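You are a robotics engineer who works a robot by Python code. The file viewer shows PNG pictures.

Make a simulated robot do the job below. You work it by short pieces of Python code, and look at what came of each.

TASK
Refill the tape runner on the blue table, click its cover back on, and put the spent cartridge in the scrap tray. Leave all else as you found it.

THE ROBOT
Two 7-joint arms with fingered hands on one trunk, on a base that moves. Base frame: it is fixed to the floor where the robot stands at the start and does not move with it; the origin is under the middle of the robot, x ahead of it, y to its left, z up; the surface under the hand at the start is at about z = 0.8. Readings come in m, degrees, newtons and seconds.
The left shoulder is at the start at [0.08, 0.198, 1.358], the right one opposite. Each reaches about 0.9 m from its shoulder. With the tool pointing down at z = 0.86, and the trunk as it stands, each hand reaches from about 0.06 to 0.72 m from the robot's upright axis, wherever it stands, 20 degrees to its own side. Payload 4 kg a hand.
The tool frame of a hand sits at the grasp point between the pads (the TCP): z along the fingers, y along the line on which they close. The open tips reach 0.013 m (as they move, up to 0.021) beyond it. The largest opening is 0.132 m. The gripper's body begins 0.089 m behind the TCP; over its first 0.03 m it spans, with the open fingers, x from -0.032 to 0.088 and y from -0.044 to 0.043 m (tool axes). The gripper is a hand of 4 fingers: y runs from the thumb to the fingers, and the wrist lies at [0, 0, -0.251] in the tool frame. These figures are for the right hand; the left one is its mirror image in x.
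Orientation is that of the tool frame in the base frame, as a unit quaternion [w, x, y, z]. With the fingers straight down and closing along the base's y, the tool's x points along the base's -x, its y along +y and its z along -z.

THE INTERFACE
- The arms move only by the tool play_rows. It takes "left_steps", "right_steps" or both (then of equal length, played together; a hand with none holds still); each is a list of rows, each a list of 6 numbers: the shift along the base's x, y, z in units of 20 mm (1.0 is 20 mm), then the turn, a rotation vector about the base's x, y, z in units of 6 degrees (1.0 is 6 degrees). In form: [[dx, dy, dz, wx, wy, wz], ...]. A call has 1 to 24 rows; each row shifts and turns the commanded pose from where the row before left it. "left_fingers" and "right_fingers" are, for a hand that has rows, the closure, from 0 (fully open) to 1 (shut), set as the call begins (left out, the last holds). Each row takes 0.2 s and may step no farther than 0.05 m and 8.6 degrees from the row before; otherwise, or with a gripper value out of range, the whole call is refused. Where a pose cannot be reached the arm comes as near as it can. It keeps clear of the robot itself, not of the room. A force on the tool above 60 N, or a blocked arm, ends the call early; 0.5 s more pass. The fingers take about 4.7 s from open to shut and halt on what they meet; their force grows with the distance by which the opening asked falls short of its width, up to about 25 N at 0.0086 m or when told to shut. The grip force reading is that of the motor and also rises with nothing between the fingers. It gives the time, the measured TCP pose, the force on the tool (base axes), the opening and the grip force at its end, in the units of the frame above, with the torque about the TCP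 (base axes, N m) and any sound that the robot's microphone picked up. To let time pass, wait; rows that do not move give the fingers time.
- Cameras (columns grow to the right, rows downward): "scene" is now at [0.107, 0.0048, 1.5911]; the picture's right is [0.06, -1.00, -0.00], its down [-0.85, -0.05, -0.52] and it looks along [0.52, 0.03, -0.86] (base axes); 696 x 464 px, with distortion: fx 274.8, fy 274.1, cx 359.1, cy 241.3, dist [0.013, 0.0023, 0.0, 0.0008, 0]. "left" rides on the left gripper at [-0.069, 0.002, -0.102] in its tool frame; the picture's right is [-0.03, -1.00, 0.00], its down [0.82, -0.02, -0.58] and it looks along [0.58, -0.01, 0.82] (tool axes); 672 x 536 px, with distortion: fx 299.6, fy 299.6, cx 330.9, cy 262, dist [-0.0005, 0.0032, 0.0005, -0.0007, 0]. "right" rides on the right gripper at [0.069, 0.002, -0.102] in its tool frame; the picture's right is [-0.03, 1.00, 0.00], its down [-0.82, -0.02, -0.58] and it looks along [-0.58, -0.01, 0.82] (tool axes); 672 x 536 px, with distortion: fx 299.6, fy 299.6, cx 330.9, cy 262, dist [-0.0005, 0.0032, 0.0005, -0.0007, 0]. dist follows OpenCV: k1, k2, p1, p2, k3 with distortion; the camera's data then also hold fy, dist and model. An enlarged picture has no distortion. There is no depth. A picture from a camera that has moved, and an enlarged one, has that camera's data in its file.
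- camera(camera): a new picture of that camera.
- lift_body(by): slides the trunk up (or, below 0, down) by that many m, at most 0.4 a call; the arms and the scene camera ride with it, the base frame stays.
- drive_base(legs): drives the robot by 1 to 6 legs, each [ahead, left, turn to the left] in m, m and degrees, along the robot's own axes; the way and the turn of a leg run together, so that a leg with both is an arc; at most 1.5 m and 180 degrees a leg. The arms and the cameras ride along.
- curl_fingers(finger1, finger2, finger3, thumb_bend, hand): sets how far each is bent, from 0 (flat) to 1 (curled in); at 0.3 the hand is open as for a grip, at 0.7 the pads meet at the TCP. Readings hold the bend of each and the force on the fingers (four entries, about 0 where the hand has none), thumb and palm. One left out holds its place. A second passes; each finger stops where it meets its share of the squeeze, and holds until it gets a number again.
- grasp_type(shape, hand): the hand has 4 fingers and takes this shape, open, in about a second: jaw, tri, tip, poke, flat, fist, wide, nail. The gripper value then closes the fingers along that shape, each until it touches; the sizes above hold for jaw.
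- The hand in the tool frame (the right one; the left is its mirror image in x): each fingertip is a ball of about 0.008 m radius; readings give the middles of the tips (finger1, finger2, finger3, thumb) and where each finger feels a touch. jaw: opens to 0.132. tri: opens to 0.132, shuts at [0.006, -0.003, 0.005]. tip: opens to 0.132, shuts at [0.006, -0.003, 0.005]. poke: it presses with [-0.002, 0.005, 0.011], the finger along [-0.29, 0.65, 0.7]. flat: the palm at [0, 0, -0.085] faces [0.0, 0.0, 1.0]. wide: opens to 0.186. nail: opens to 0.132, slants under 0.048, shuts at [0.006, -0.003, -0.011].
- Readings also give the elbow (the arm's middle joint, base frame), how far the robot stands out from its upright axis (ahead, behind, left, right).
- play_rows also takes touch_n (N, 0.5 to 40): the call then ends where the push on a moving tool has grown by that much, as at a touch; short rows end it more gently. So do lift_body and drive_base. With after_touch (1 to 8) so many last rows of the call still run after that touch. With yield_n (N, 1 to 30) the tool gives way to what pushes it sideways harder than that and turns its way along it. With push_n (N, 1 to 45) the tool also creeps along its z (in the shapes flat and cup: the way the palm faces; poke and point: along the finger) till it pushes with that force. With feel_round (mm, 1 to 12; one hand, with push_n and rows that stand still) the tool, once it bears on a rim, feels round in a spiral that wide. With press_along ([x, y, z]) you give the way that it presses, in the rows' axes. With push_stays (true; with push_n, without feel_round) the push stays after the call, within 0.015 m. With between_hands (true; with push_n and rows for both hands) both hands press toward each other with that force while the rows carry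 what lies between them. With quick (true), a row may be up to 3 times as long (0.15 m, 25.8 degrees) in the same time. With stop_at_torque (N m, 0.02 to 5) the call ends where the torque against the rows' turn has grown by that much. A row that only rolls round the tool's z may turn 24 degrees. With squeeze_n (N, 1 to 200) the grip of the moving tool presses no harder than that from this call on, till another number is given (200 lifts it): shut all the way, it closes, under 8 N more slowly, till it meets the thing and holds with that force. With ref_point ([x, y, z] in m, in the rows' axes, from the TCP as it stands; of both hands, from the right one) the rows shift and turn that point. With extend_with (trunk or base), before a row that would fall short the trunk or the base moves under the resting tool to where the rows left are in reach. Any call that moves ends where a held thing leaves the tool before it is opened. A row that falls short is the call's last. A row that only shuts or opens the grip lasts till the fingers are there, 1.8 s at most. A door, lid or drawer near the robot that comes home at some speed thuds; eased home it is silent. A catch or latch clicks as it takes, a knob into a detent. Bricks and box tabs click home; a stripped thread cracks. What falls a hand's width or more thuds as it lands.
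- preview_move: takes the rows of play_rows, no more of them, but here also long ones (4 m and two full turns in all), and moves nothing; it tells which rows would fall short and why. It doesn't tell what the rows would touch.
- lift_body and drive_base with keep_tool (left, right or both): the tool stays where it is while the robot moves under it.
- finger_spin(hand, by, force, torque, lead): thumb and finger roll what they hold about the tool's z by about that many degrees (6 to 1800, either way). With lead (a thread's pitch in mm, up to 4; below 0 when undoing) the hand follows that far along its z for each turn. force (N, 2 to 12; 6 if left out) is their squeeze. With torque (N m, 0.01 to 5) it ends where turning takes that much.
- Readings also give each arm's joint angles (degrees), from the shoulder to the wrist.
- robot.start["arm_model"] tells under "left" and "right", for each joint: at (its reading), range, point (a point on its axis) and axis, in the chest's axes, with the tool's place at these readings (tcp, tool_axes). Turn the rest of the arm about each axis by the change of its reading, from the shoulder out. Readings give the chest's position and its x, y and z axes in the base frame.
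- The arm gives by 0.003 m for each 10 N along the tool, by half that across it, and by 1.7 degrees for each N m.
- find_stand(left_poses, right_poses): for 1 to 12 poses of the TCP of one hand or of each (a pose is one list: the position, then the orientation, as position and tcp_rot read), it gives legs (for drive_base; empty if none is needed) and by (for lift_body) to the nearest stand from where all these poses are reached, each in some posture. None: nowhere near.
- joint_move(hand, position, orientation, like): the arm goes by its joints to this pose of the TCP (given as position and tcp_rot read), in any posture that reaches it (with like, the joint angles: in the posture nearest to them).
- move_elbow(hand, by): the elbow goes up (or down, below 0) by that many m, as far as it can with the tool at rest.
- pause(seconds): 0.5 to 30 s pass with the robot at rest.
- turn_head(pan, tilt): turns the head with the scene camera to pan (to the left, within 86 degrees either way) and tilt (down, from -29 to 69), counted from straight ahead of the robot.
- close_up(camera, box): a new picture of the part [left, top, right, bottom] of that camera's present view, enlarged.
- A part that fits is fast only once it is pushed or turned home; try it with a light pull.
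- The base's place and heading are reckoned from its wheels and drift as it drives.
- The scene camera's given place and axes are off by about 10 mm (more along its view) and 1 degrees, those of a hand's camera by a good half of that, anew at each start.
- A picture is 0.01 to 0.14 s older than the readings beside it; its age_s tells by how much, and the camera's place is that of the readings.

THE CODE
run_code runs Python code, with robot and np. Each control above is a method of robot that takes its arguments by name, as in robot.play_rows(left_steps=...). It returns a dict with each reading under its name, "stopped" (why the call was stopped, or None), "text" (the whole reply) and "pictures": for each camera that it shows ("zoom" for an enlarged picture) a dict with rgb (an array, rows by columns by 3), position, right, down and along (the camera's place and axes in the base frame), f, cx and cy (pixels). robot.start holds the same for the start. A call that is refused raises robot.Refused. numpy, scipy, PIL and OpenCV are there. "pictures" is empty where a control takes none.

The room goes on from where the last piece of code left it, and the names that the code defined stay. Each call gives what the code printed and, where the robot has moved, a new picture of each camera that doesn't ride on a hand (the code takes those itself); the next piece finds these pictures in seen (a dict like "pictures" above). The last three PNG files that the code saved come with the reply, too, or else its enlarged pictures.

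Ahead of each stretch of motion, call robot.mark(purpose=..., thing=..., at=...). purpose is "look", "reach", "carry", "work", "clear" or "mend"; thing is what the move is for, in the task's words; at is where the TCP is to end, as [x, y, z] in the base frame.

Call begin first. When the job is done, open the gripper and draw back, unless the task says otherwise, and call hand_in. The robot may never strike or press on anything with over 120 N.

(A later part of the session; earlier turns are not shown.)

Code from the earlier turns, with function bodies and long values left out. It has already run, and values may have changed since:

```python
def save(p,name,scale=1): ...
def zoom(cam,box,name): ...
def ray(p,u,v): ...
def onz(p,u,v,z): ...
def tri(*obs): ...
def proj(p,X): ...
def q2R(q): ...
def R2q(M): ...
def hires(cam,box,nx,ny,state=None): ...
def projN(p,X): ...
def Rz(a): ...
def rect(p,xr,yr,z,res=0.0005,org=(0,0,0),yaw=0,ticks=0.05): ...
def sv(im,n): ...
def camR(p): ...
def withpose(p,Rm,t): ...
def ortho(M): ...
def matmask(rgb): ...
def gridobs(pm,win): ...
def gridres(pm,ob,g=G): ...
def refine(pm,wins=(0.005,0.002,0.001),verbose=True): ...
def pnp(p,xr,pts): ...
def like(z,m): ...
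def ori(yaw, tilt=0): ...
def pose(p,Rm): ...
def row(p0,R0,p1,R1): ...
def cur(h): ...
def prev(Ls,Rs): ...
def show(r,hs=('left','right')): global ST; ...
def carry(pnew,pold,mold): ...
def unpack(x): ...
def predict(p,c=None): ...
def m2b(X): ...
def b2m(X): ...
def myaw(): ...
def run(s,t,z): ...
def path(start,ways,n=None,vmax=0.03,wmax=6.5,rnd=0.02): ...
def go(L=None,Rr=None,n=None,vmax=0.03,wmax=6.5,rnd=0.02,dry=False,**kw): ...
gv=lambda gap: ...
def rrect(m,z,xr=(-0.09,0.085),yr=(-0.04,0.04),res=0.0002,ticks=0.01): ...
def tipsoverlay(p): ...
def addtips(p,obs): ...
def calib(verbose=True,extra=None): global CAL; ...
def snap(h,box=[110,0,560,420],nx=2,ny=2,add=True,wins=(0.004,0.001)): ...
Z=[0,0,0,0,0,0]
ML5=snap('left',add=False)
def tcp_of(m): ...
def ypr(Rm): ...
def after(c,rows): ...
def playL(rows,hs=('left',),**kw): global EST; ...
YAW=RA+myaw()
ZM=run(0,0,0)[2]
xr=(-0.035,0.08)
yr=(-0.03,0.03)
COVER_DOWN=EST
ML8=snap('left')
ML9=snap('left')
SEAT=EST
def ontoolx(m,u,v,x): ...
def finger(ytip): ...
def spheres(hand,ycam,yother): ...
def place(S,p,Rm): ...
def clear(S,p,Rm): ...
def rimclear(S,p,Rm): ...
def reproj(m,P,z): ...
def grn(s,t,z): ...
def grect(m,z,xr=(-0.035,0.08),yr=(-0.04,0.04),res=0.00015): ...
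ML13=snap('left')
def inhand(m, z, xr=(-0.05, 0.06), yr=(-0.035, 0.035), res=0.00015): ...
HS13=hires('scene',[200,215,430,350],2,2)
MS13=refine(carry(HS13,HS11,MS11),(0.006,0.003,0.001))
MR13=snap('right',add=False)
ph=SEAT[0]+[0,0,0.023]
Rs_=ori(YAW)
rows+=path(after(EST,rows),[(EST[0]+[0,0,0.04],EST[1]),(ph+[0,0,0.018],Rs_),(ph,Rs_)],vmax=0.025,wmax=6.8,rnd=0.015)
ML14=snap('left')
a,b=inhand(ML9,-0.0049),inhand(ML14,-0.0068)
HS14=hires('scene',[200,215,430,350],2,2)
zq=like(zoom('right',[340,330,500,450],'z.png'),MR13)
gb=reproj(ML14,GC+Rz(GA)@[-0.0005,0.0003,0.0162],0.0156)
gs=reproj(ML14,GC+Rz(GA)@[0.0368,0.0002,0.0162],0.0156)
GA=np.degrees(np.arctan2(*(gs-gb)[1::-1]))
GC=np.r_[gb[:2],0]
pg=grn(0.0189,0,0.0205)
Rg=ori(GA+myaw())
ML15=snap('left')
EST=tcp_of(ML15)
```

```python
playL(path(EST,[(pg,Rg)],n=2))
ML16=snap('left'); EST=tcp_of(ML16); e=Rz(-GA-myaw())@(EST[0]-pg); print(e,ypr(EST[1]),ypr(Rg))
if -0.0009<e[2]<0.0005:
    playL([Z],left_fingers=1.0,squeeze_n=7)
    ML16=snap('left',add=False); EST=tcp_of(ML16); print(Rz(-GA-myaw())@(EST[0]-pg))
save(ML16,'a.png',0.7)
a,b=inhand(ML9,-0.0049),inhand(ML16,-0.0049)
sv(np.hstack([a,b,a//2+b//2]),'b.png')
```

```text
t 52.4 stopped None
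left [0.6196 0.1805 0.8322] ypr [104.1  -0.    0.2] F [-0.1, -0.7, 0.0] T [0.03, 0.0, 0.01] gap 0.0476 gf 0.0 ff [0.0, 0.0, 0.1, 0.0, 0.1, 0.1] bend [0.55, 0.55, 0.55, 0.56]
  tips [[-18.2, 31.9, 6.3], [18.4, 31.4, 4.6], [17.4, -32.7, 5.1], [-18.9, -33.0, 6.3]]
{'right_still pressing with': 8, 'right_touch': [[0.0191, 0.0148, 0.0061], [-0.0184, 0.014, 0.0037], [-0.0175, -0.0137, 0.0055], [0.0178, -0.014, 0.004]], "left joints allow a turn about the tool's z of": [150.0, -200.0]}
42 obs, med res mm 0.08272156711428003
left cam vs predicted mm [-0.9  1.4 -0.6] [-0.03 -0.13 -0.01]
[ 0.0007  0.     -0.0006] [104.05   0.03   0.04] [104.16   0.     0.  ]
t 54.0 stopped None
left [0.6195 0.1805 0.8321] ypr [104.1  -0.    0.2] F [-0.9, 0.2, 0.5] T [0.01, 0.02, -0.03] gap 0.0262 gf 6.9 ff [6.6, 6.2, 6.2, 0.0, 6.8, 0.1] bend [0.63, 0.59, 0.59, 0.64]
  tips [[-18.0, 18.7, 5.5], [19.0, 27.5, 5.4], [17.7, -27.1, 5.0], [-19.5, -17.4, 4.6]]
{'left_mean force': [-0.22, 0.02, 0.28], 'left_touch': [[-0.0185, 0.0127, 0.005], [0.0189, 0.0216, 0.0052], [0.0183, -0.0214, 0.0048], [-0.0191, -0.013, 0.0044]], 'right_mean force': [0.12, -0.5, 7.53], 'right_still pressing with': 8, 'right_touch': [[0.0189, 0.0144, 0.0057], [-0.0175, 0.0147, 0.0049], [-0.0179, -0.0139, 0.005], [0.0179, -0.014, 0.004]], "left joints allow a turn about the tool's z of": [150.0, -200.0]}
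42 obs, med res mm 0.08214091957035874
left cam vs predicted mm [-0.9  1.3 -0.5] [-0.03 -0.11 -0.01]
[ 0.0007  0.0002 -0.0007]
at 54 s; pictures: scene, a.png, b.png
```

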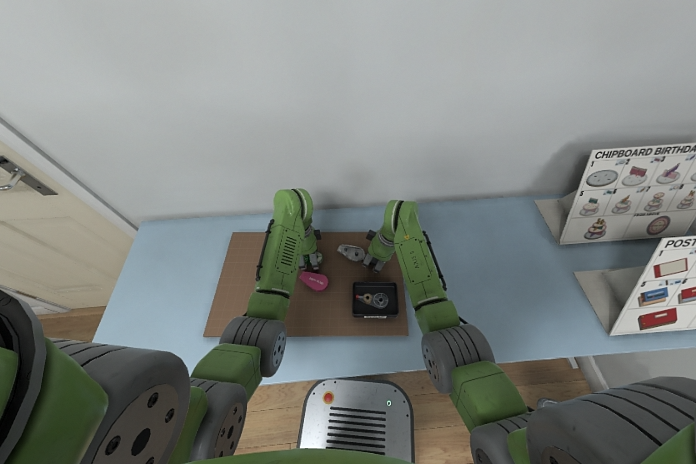

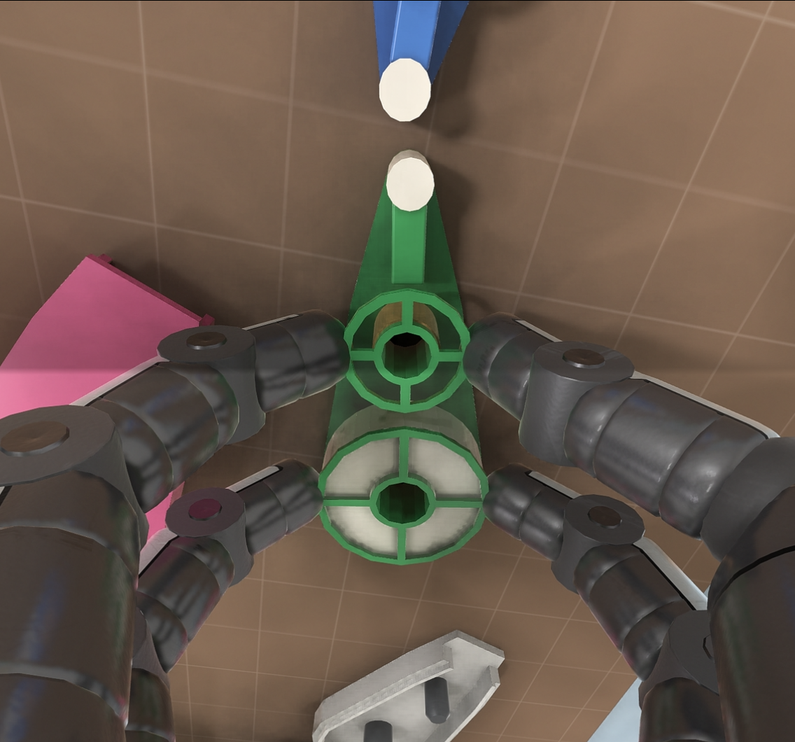

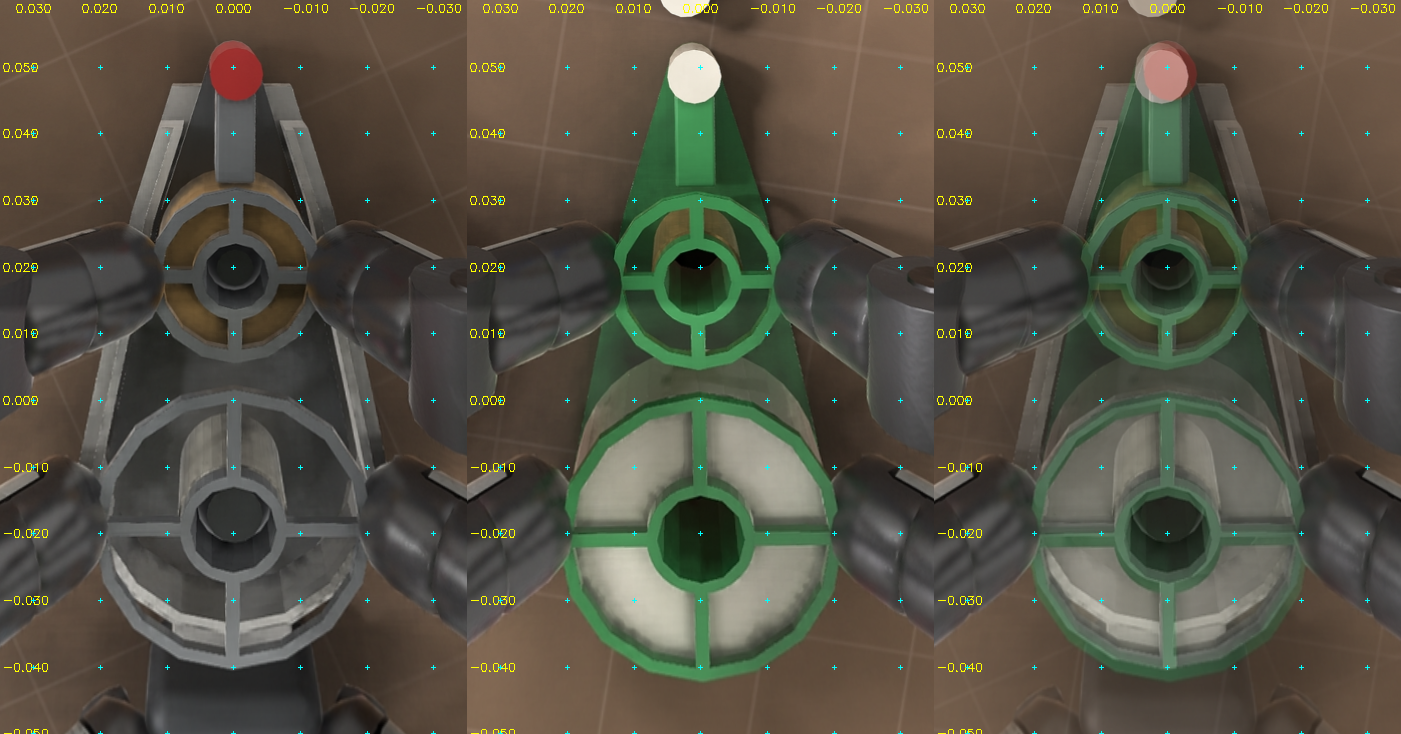

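```python
Rs_=ori(70.93-1.3); ps=SEAT[0]+Rz(YAW)@[0.0009,-0.0002,-0.001]
robot.mark(purpose='carry',thing='new cartridge onto the tape runner spindles',at=ps.tolist())
rows=path(EST,[(EST[0]+[0,0,0.034],EST[1]),(ps+[0,0,0.032],Rs_),(ps+[0,0,0.019],Rs_)],vmax=0.02,wmax=6,rnd=0.012)
playL(rows)
ML17=snap('left'); EST=tcp_of(ML17); print(Rz(-YAW)@(EST[0]-ps),ypr(EST[1]),ypr(Rs_))
save(ML17,'a.png',0.7)
a,b=inhand(ML16,-0.0039),inhand(ML17,-0.0039)
zt=(EST[0][2]-ZM-0.0039)/CAL['s']
sv(np.hstack([(a//2+b//2)[:733],rrect(ML17,zt,xr,yr,0.00015)[:733],rrect(ML9,0.0188,xr,yr,0.00015)[:733]]),'b.png')
zr14=like(zoom('right',[255,285,405,425],'c.png'),MR13)
```

```text
t 57.2 stopped None
left [0.6567 0.0557 0.8532] ypr [69.8  0.   0. ] F [0.1, 0.3, 0.2] T [-0.02, 0.01, -0.05] gap 0.0263 gf 7.3 ff [7.4, 6.3, 6.3, 0.0, 7.5, 0.1] bend [0.63, 0.59, 0.59, 0.64]
  tips [[-18.0, 18.7, 5.5], [19.0, 27.5, 5.4], [17.7, -27.1, 5.0], [-19.5, -17.4, 4.6]]
{'left_touch': [[-0.0188, 0.0131, 0.0054], [0.0189, 0.0209, 0.0052], [0.0185, -0.022, 0.0052], [-0.0191, -0.0129, 0.0049]], 'right_still pressing with': 8, 'right_touch': [[0.0201, 0.0146, 0.0059], [-0.018, 0.0139, 0.0041], [-0.0183, -0.0138, 0.0053], [0.0177, -0.0138, 0.0033]], "left joints allow a turn about the tool's z of": [130.0, -220.0]}
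29 obs, med res mm 0.025537870349590097
left cam vs predicted mm [-0.2 -0.3  0.9] [-0.    0.    0.05]
[-0.0002 -0.0009  0.0194] [69.85  0.    0.  ] [69.63  0.    0.  ]
at 57 s; pictures: scene, a.png, b.png, c.png
```

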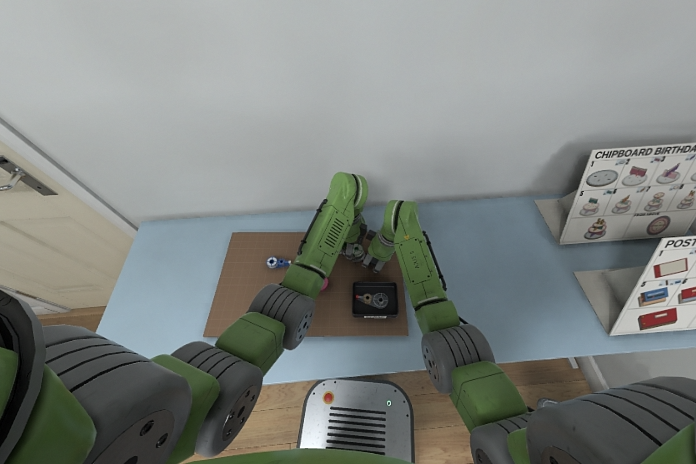

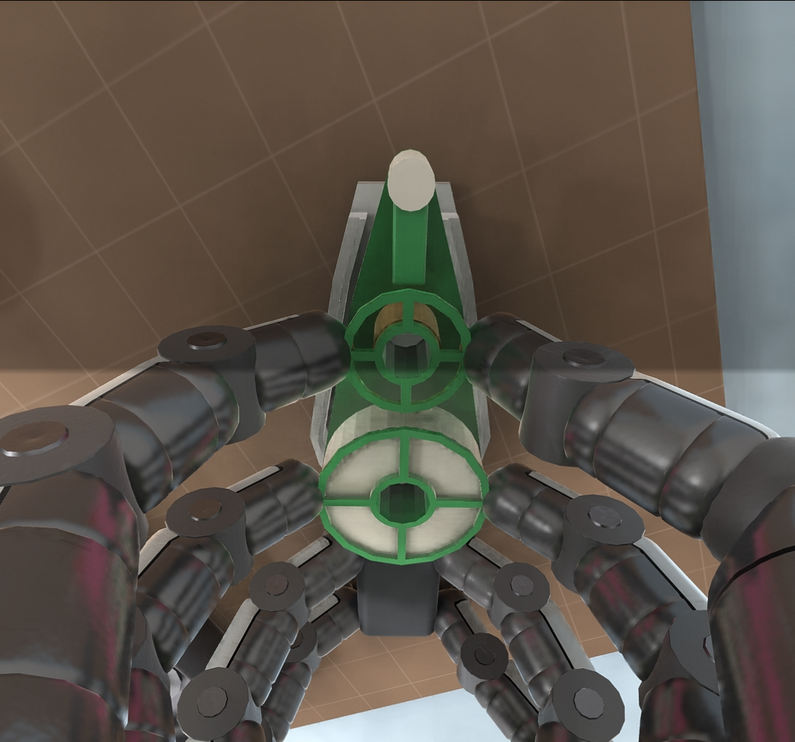

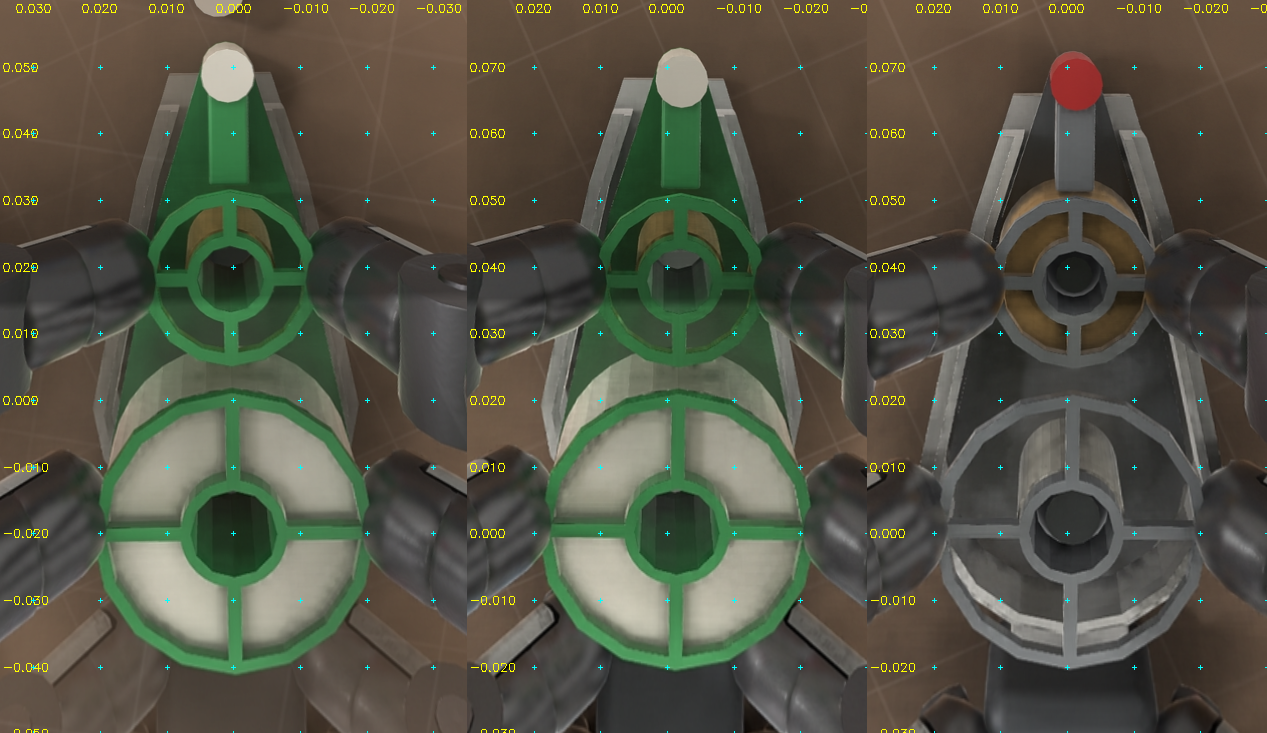

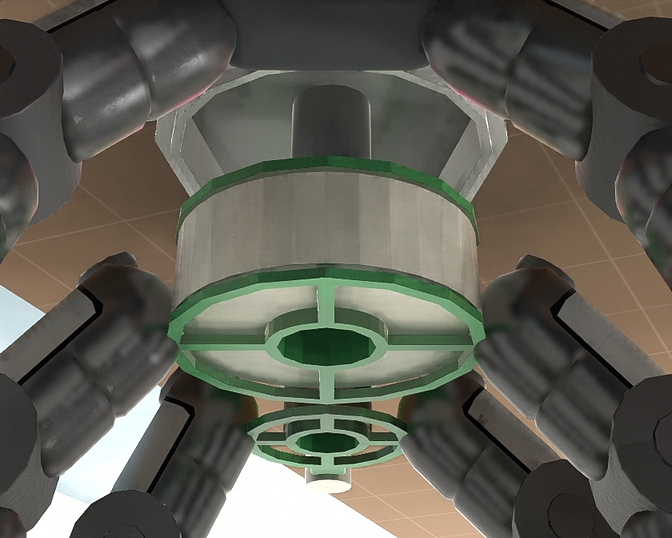

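```python
d=Rz(YAW)@[0.0001,0.0008,-0.003]/0.02
rows=[[*d.tolist(),0,0,0]]+[[0,0,-v/20,0,0,0] for v in (2.5,2.5,2.5,2.5,2.5,2,1.5,1)]
playL(rows,touch_n=4,hs=('left','right'))
ML18=snap('left'); EST=tcp_of(ML18); print(Rz(-YAW)@(EST[0]-ps),ypr(EST[1]),ypr(Rs_))
save(ML18,'a.png',0.7)
zr18=like(zoom('right',[255,285,405,425],'c.png'),MR13)
sv(np.hstack([rrect(m,0.0188,xr,yr,0.00015) for m in (ML18,zr18,ML9)]),'b.png')
```

```text
t 59.3 stopped None
left [0.6563 0.055  0.836 ] ypr [69.9  0.   0. ] F [-1.3, -0.4, 2.2] T [0.03, 0.08, 0.03] gap 0.0264 gf 7.6 ff [9.6, 6.5, 6.5, 0.0, 7.3, 0.1] bend [0.64, 0.59, 0.59, 0.64]
  tips [[-18.0, 18.7, 5.5], [18.5, 25.3, 5.3], [17.7, -27.1, 5.0], [-19.5, -17.4, 4.6]]
right [ 0.6298 -0.0184  0.8305] ypr [ 71.2 -12.9  -0.1] F [1.0, 0.3, 7.4] T [-0.09, 0.14, 0.01] gap 0.0245 gf 21.8 ff [28.0, 22.3, 21.9, 0.1, 22.3, 0.0] bend [0.64, 0.64, 0.64, 0.63]
  tips [[17.8, 19.4, 4.6], [-18.4, 19.5, 5.3], [-17.8, -18.9, 4.8], [17.7, -18.3, 4.3]]
{'left_touch': [[-0.0178, 0.0154, 0.0071], [0.0187, 0.0207, 0.0051], [0.0195, -0.0204, 0.0049], [-0.0192, -0.0126, 0.0048]], 'right_still pressing with': 8, 'right_touch': [[0.0183, 0.0157, 0.0064], [-0.0178, 0.0139, 0.0048], [-0.0175, -0.0137, 0.0048], [0.0179, -0.0136, 0.0037]], "left joints allow a turn about the tool's z of": [130.0, -220.0]}
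22 obs, med res mm 0.00895933768949031
left cam vs predicted mm [-0.   0.5 -0.8] [ 0.03  0.03 -0.04]
[-0.0001 -0.0005  0.0004] [69.85 -0.01  0.04] [69.63  0.    0.  ]
at 59 s; pictures: scene, a.png, c.png, b.png
```

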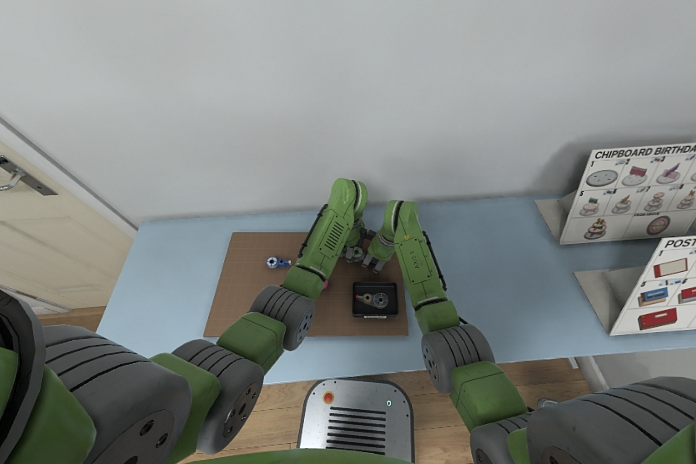

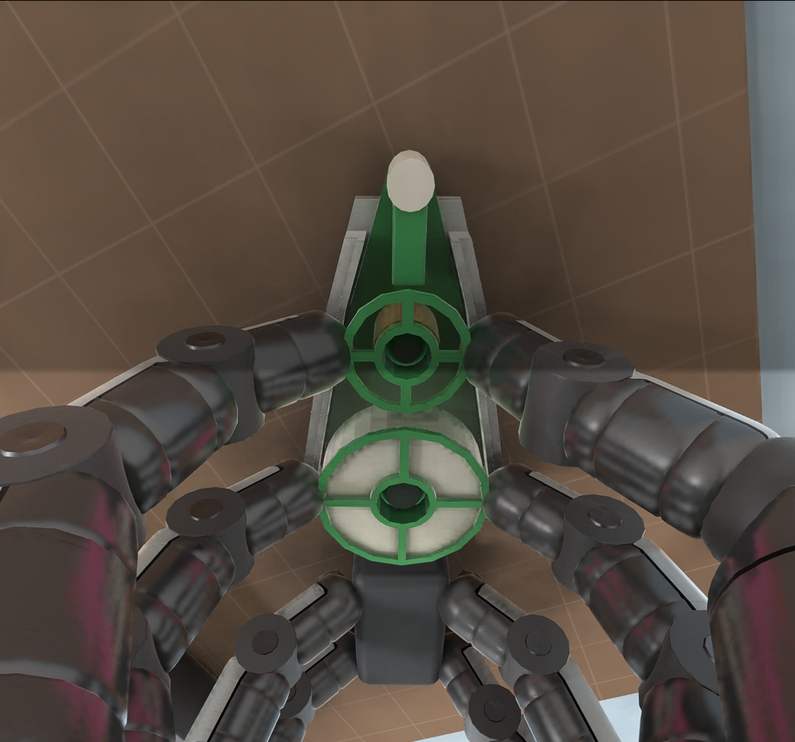

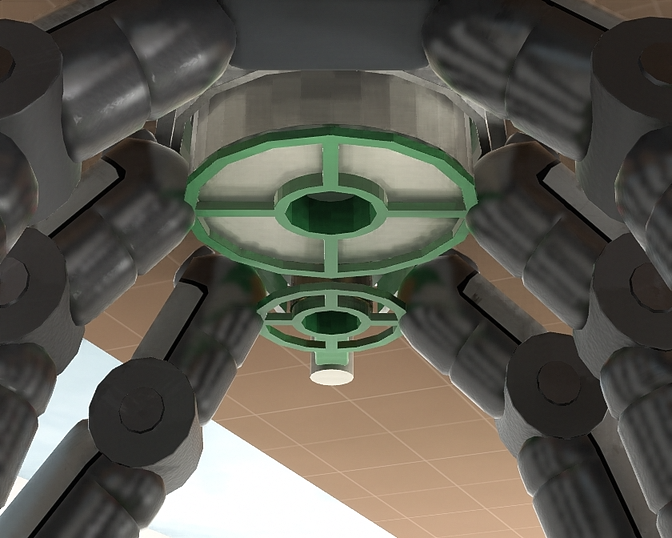

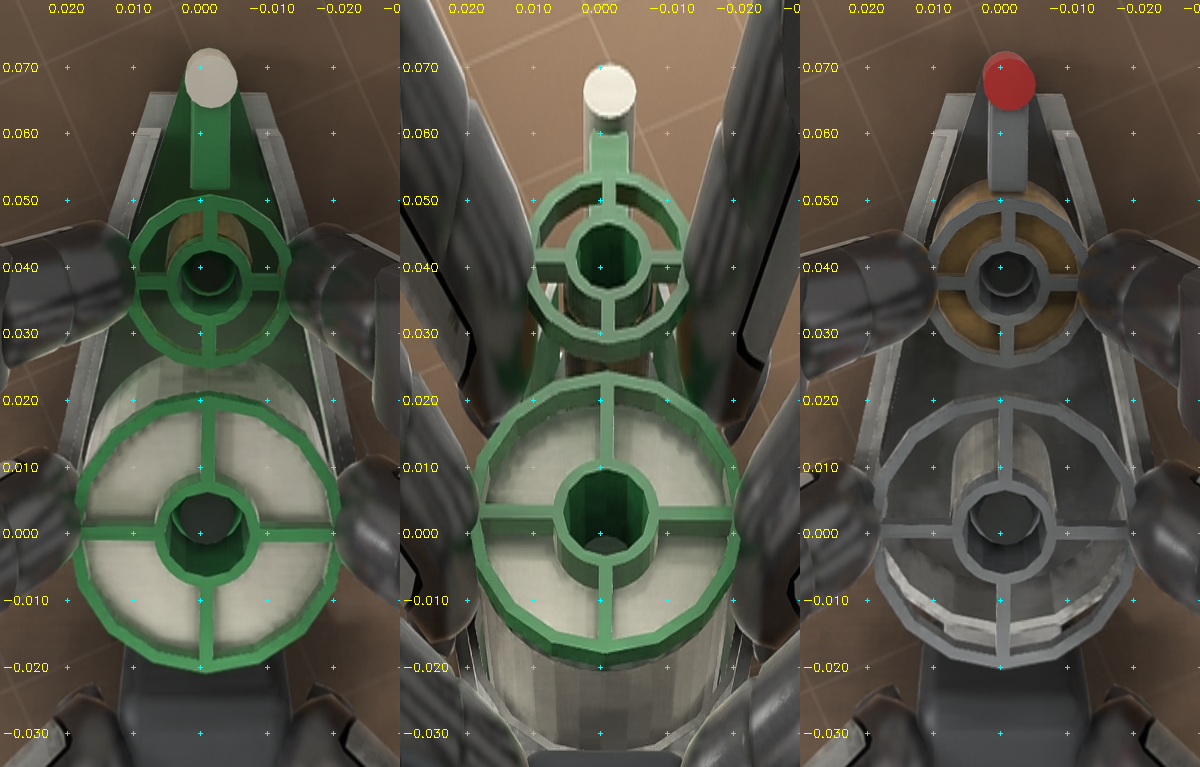

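```python
robot.mark(purpose='clear',thing='new cartridge',at=(EST[0]+[0,0,0.03]).tolist())
playL([Z],left_fingers=gv(0.056))
ML19=snap('left',add=False); EST=tcp_of(ML19)
zr19=like(zoom('right',[255,285,405,425],'z.png'),MR13)
sv(np.hstack([rrect(m,0.0188,xr,yr,0.00015) for m in (ML19,zr19,ML8)]),'a.png')
CC=np.array([0.125,0.235,0]); CA=66.3
def crect(m,z,xr=(-0.035,0.08),yr=(-0.035,0.035),res=0.00015): return rect(m,xr,yr,z,res,org=CC,yaw=CA,ticks=0.01)
sv(np.hstack([crect(m,0.012) for m in (MS13,ML14,ML16)]),'b.png'); save(zr19,'c.png')
```

```text
t 60.7 stopped None
left [0.6565 0.0568 0.833 ] ypr [69.9  0.1 -0.1] F [-0.2, -0.3, -0.2] T [-0.04, -0.03, -0.01] gap 0.0567 gf 0.1 ff [0.0, 0.0, 0.0, 0.0, 0.0, 0.0] bend [0.53, 0.52, 0.52, 0.53]
  tips [[-17.9, 35.3, 4.6], [18.1, 36.8, 4.4], [18.3, -37.9, 5.0], [-19.2, -35.5, 5.2]]
{'left_mean force': [0.0, -0.59, 1.29], 'right_mean force': [0.24, 0.23, 7.79], 'right_still pressing with': 8, 'right_touch': [[0.0202, 0.0152, 0.005], [-0.0185, 0.0142, 0.0053], [-0.0176, -0.0137, 0.0043], [0.0185, -0.0141, 0.0034]], "left joints allow a turn about the tool's z of": [130.0, -220.0]}
26 obs, med res mm 0.02593504984413353
left cam vs predicted mm [-0.7 -0.5  0.7] [ 0.11  0.06 -0.03]
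at 61 s; pictures: scene, a.png, b.png, c.png
```

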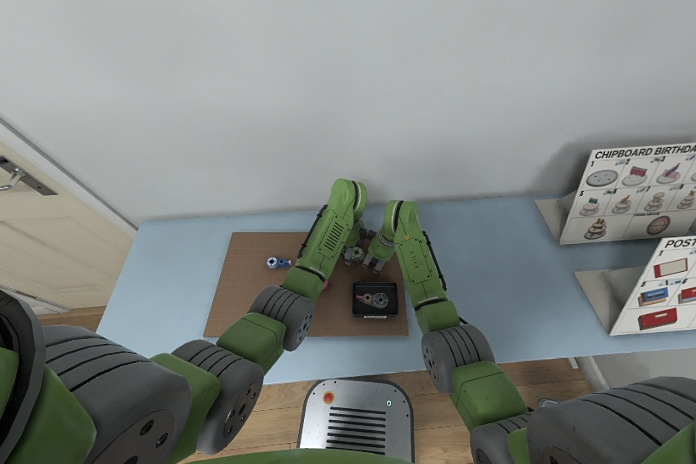

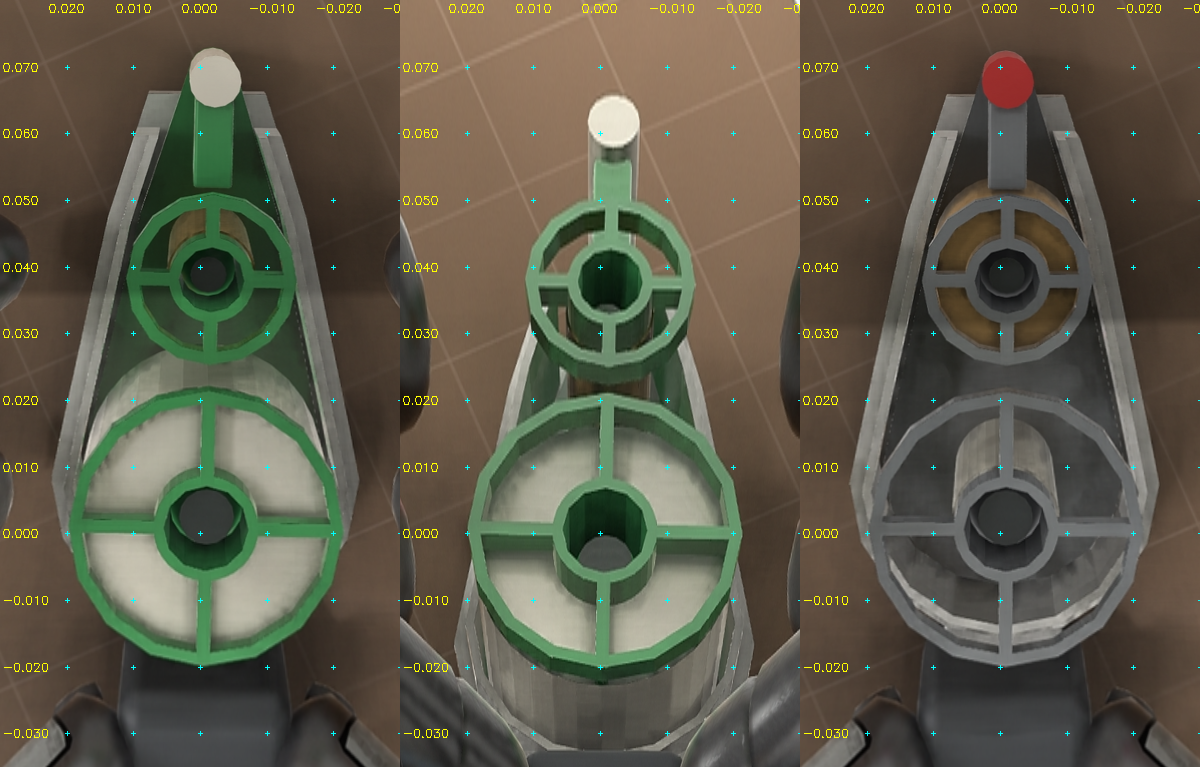

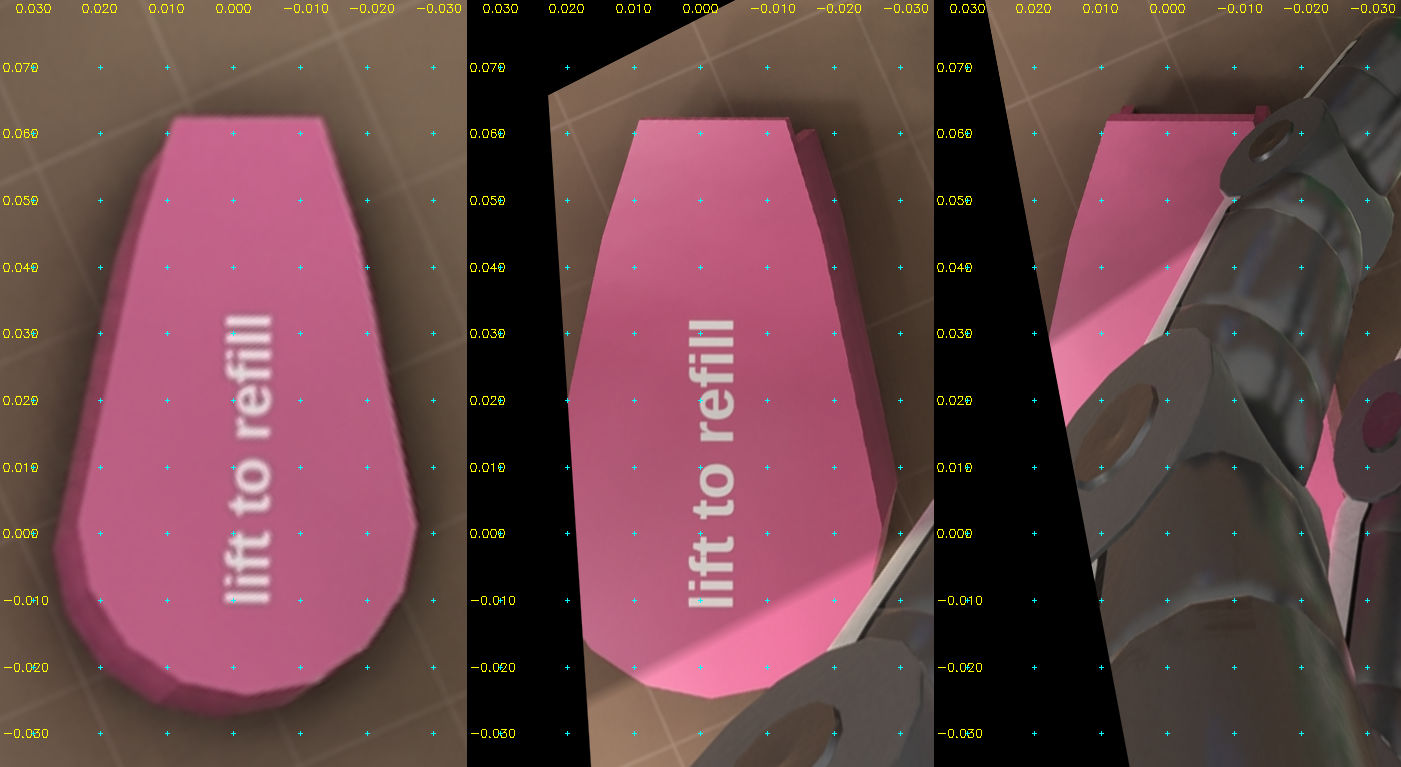

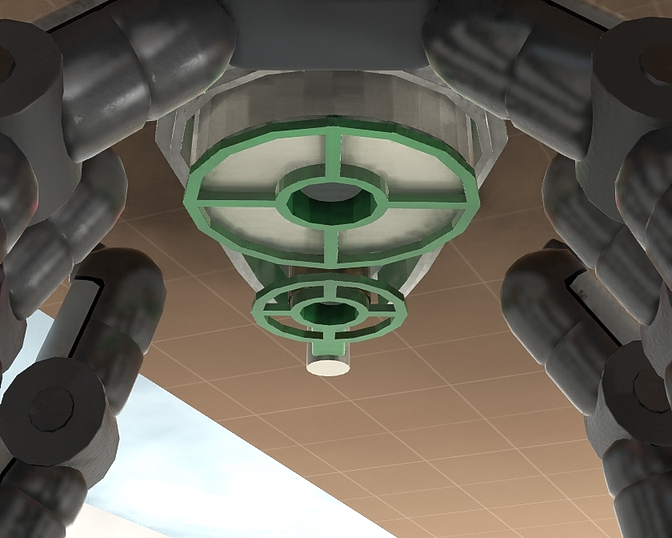

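```python
CC=CC+Rz(CA)@[0.001,-0.0018,0]; CA=66.2
pc=m2b(CC)+Rz(CA+myaw())@[0.013,0,0.0149]; Rc=ori(CA+myaw())
robot.mark(purpose='reach',thing='cover',at=pc.tolist())
playL(path(EST,[(EST[0]+[0,0,0.026],EST[1]),(pc+[0,0,0.032],Rc),(pc+[0,0,0.004],Rc)],vmax=0.022,rnd=0.012),left_fingers=gv(0.066))
ML20=snap('left'); EST=tcp_of(ML20); print(Rz(-YAW)@(EST[0]-pc),ypr(EST[1]),ypr(Rc),COVER_DOWN[0],pc)
save(ML20,'a.png',0.7); sv(crect(ML20,0.012,yr=(-0.05,0.05)),'b.png')
zs=zoom('scene',[330,238,372,268],'c.png')
```

```text
t 63.5 stopped None
left [0.5466 0.1503 0.8305] ypr [70.8  0.1 -0.1] F [-0.6, -0.4, 0.7] T [-0.04, -0.02, -0.03] gap 0.0652 gf 0.0 ff [0.0, 0.0, 0.1, 0.1, 0.0, 0.0] bend [0.5, 0.5, 0.5, 0.5]
  tips [[-17.7, 40.9, 4.9], [18.3, 40.2, 4.9], [17.9, -40.6, 5.1], [-18.6, -41.2, 4.9]]
{'right_still pressing with': 8, 'right_touch': [[0.0201, 0.0154, 0.0055], [-0.0178, 0.0146, 0.0049], [-0.0185, -0.0142, 0.005], [0.0189, -0.0135, 0.0038]], "left joints allow a turn about the tool's z of": [120.0, -230.0]}
56 obs, med res mm 0.0612395881703226
left cam vs predicted mm [-0.9  0.2  0.6] [ 0.06 -0.01  0.06]
[-0.0006  0.0001  0.0044] [70.84  0.   -0.08] [71.1  0.   0. ] [0.5435 0.1507 0.8263] [0.546  0.1511 0.8266]
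at 64 s; pictures: scene, a.png, b.png, c.png
```

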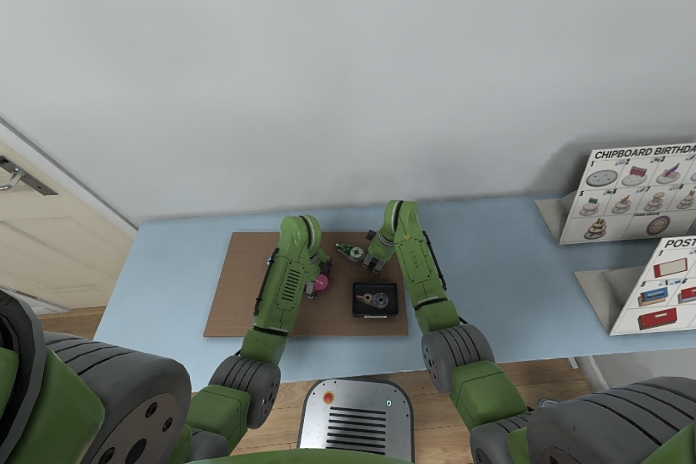

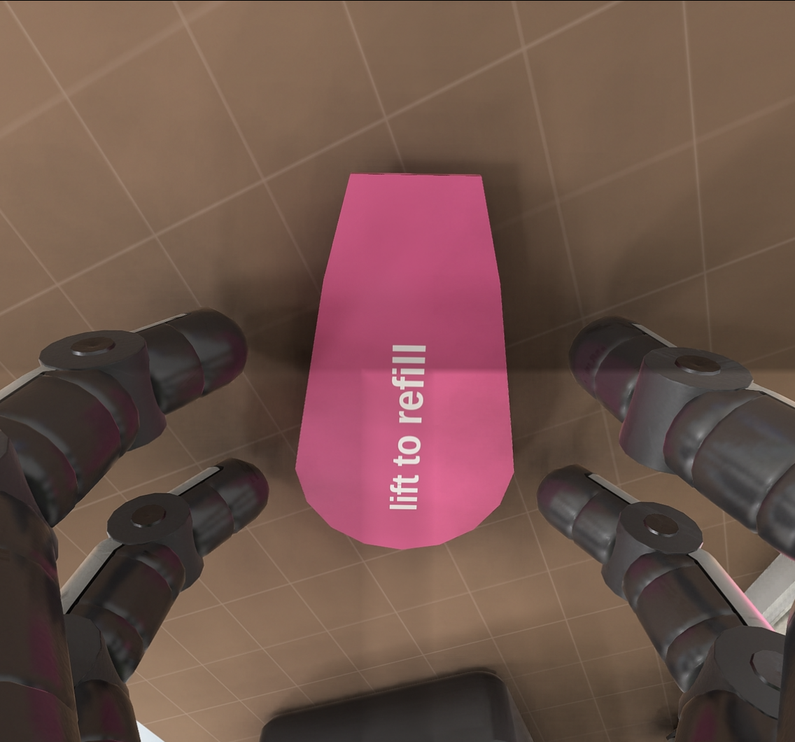

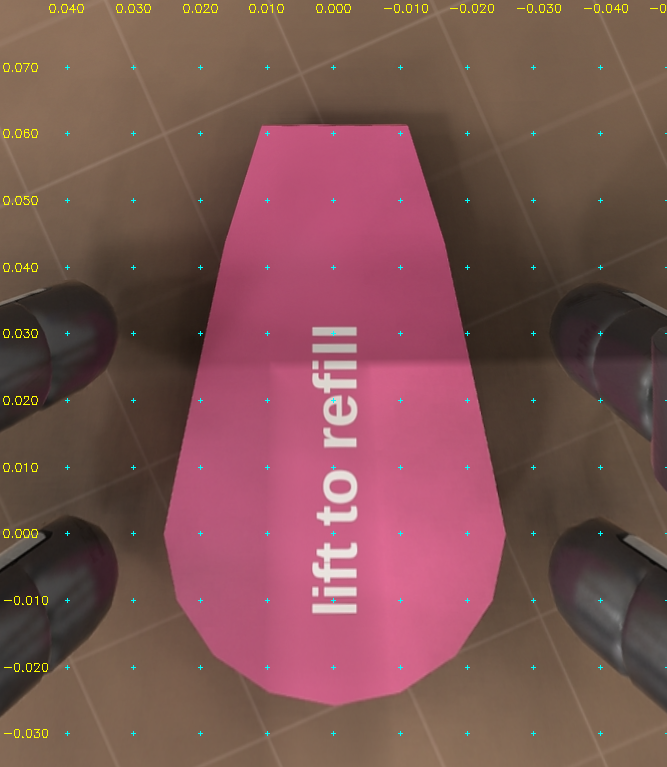

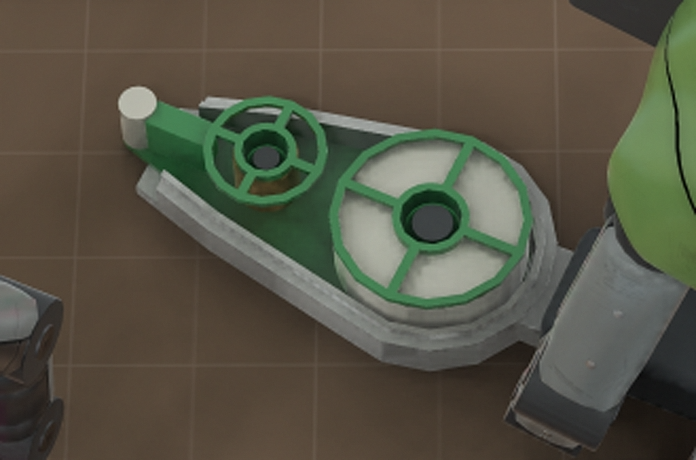

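```python
playL(path(EST,[(pc,Rc)],n=2),touch_n=3)
ML21=snap('left'); EST=tcp_of(ML21); e=Rz(-YAW)@(EST[0]-pc); print(e,ypr(EST[1]))
if e[2]<0.0009:
    playL([Z],left_fingers=1.0,squeeze_n=14)
    ML21=snap('left',add=False); EST=tcp_of(ML21); print(Rz(-YAW)@(EST[0]-pc))
save(ML21,'a.png',0.7)
zc=0.012*CAL['s']-(EST[0][2]-m2b(CC)[2]); zc0=0.021*CAL['s']-(tcp_of(ML5)[0][2]-ZM); print(zc,zc0)
a,b=inhand(ML5,zc0),inhand(ML21,zc)
sv(np.hstack([a,b]),'b.png')
```

```text
t 64.3 stopped None
left [0.547  0.1521 0.827 ] ypr [71.4 -0.  -0.2] F [-0.2, -0.5, 0.2] T [0.01, 0.06, 0.04] gap 0.0652 gf 0.1 ff [0.7, 0.0, 0.0, 0.0, 0.0, 0.0] bend [0.5, 0.5, 0.5, 0.5]
  tips [[-17.7, 40.9, 4.9], [18.3, 40.2, 4.9], [17.9, -40.6, 5.1], [-18.6, -41.2, 4.9]]
{'left_touch': [[-0.0192, 0.0417, 0.0139], None, None, None], 'right_still pressing with': 8, 'right_touch': [[0.0191, 0.0148, 0.0063], [-0.018, 0.0144, 0.0049], [-0.018, -0.0144, 0.0053], [0.0179, -0.0137, 0.0043]], "left joints allow a turn about the tool's z of": [120.0, -230.0]}
53 obs, med res mm 0.06144416204648118
left cam vs predicted mm [-0.6 -0.4 -0.2] [-0.01  0.1  -0.03]
[ 0.0006 -0.      0.0002] [71.33  0.02 -0.07]
t 66.2 stopped None
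left [0.5468 0.1522 0.8268] ypr [71.4  0.   0. ] F [-0.4, -0.5, 0.6] T [0.0, 0.02, 0.02] gap 0.0379 gf 13.9 ff [12.3, 12.4, 11.2, 0.0, 12.9, 0.0] bend [0.59, 0.56, 0.57, 0.6]
  tips [[-18.6, 25.6, 3.6], [18.0, 30.9, 4.7], [17.9, -28.7, 4.9], [-19.3, -22.9, 4.2]]
{'left_mean force': [-0.18, 0.2, 1.1], 'left_touch': [[-0.0169, 0.021, 0.0048], [0.0166, 0.0258, 0.0052], [0.0175, -0.0243, 0.0043], [-0.0173, -0.0179, 0.005]], 'right_mean force': [0.31, -0.45, 7.65], 'right_still pressing with': 8, 'right_touch': [[0.0205, 0.0145, 0.0058], [-0.0182, 0.0137, 0.005], [-0.0183, -0.0137, 0.0052], [0.0175, -0.0136, 0.0035]], "left joints allow a turn about the tool's z of": [120.0, -230.0]}
48 obs, med res mm 0.051761944011387284
left cam vs predicted mm [-0.7 -0.2 -0.4] [-0.07 -0.03  0.  ]
[ 0.0007  0.0001 -0.0001]
-0.0025921734844091687 -0.0008175418172989939
at 66 s; pictures: scene, a.png, b.png
```

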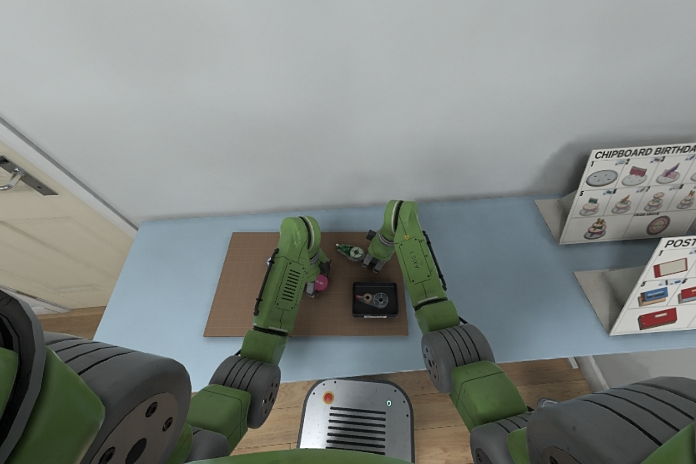

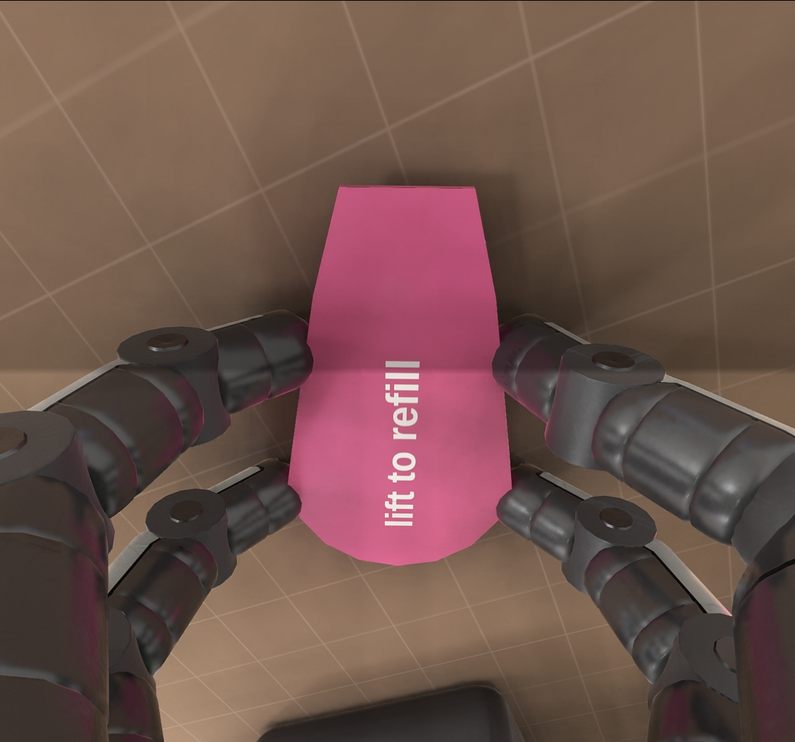

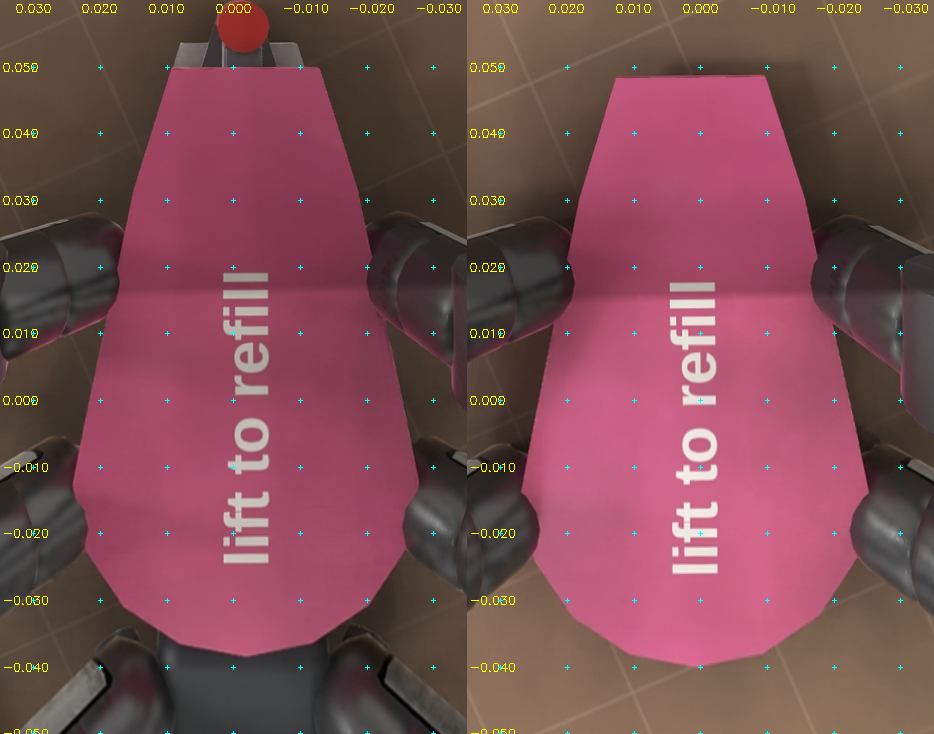

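```python
P5,R5=tcp_of(ML5)
pk=P5+Rz(YAW)@[0.0014,-0.0031,0.0018]; Rk=ori(70.83-0.45)
robot.mark(purpose='carry',thing='cover back onto the tape runner',at=pk.tolist())
playL(path(EST,[(EST[0]+[0,0,0.036],EST[1]),(pk+[0,0,0.03],Rk),(pk+[0,0,0.014],Rk)],vmax=0.02,rnd=0.012))
ML22=snap('left'); EST=tcp_of(ML22); print(Rz(-YAW)@(EST[0]-pk),ypr(EST[1]),ypr(Rk))
save(ML22,'a.png',0.7)
zr22=like(zoom('right',[255,285,405,425],'c.png'),MR13)
zt=(EST[0][2]-ZM+zc)/CAL['s']
a,b=inhand(ML21,zc),inhand(ML22,zc)
sv(np.hstack([(a//2+b//2)[:733]]+[rrect(m,z,xr,yr,0.00015)[:733] for m,z in ((ML22,zt),(zr22,zt),(ML19,0.009))]),'b.png')
```

```text
t 69.3 stopped None
left [0.6555 0.0492 0.8492] ypr [70.3 -0.4  0.1] F [0.1, 0.3, 0.0] T [-0.02, -0.02, -0.01] gap 0.0379 gf 13.4 ff [12.1, 12.1, 11.2, 0.0, 12.9, 0.1] bend [0.59, 0.56, 0.57, 0.6]
  tips [[-18.6, 25.6, 3.6], [18.0, 30.9, 4.7], [17.9, -28.7, 4.9], [-19.3, -22.9, 4.2]]
{'left_touch': [[-0.0168, 0.0204, 0.0045], [0.0168, 0.0259, 0.0052], [0.0171, -0.0233, 0.0045], [-0.0183, -0.0177, 0.0057]], 'right_still pressing with': 8, 'right_touch': [[0.0207, 0.0144, 0.0054], [-0.0187, 0.0135, 0.004], [-0.018, -0.0135, 0.0054], [0.0175, -0.0144, 0.0039]], "left joints allow a turn about the tool's z of": [130.0, -220.0]}
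29 obs, med res mm 0.022048465790451555
left cam vs predicted mm [-1.4 -0.9  0.6] [-0.11 -0.08  0.01]
[-0.0012 -0.0002  0.0142] [70.32 -0.32  0.03] [70.38  0.    0.  ]
at 69 s; pictures: scene, a.png, c.png, b.png
```

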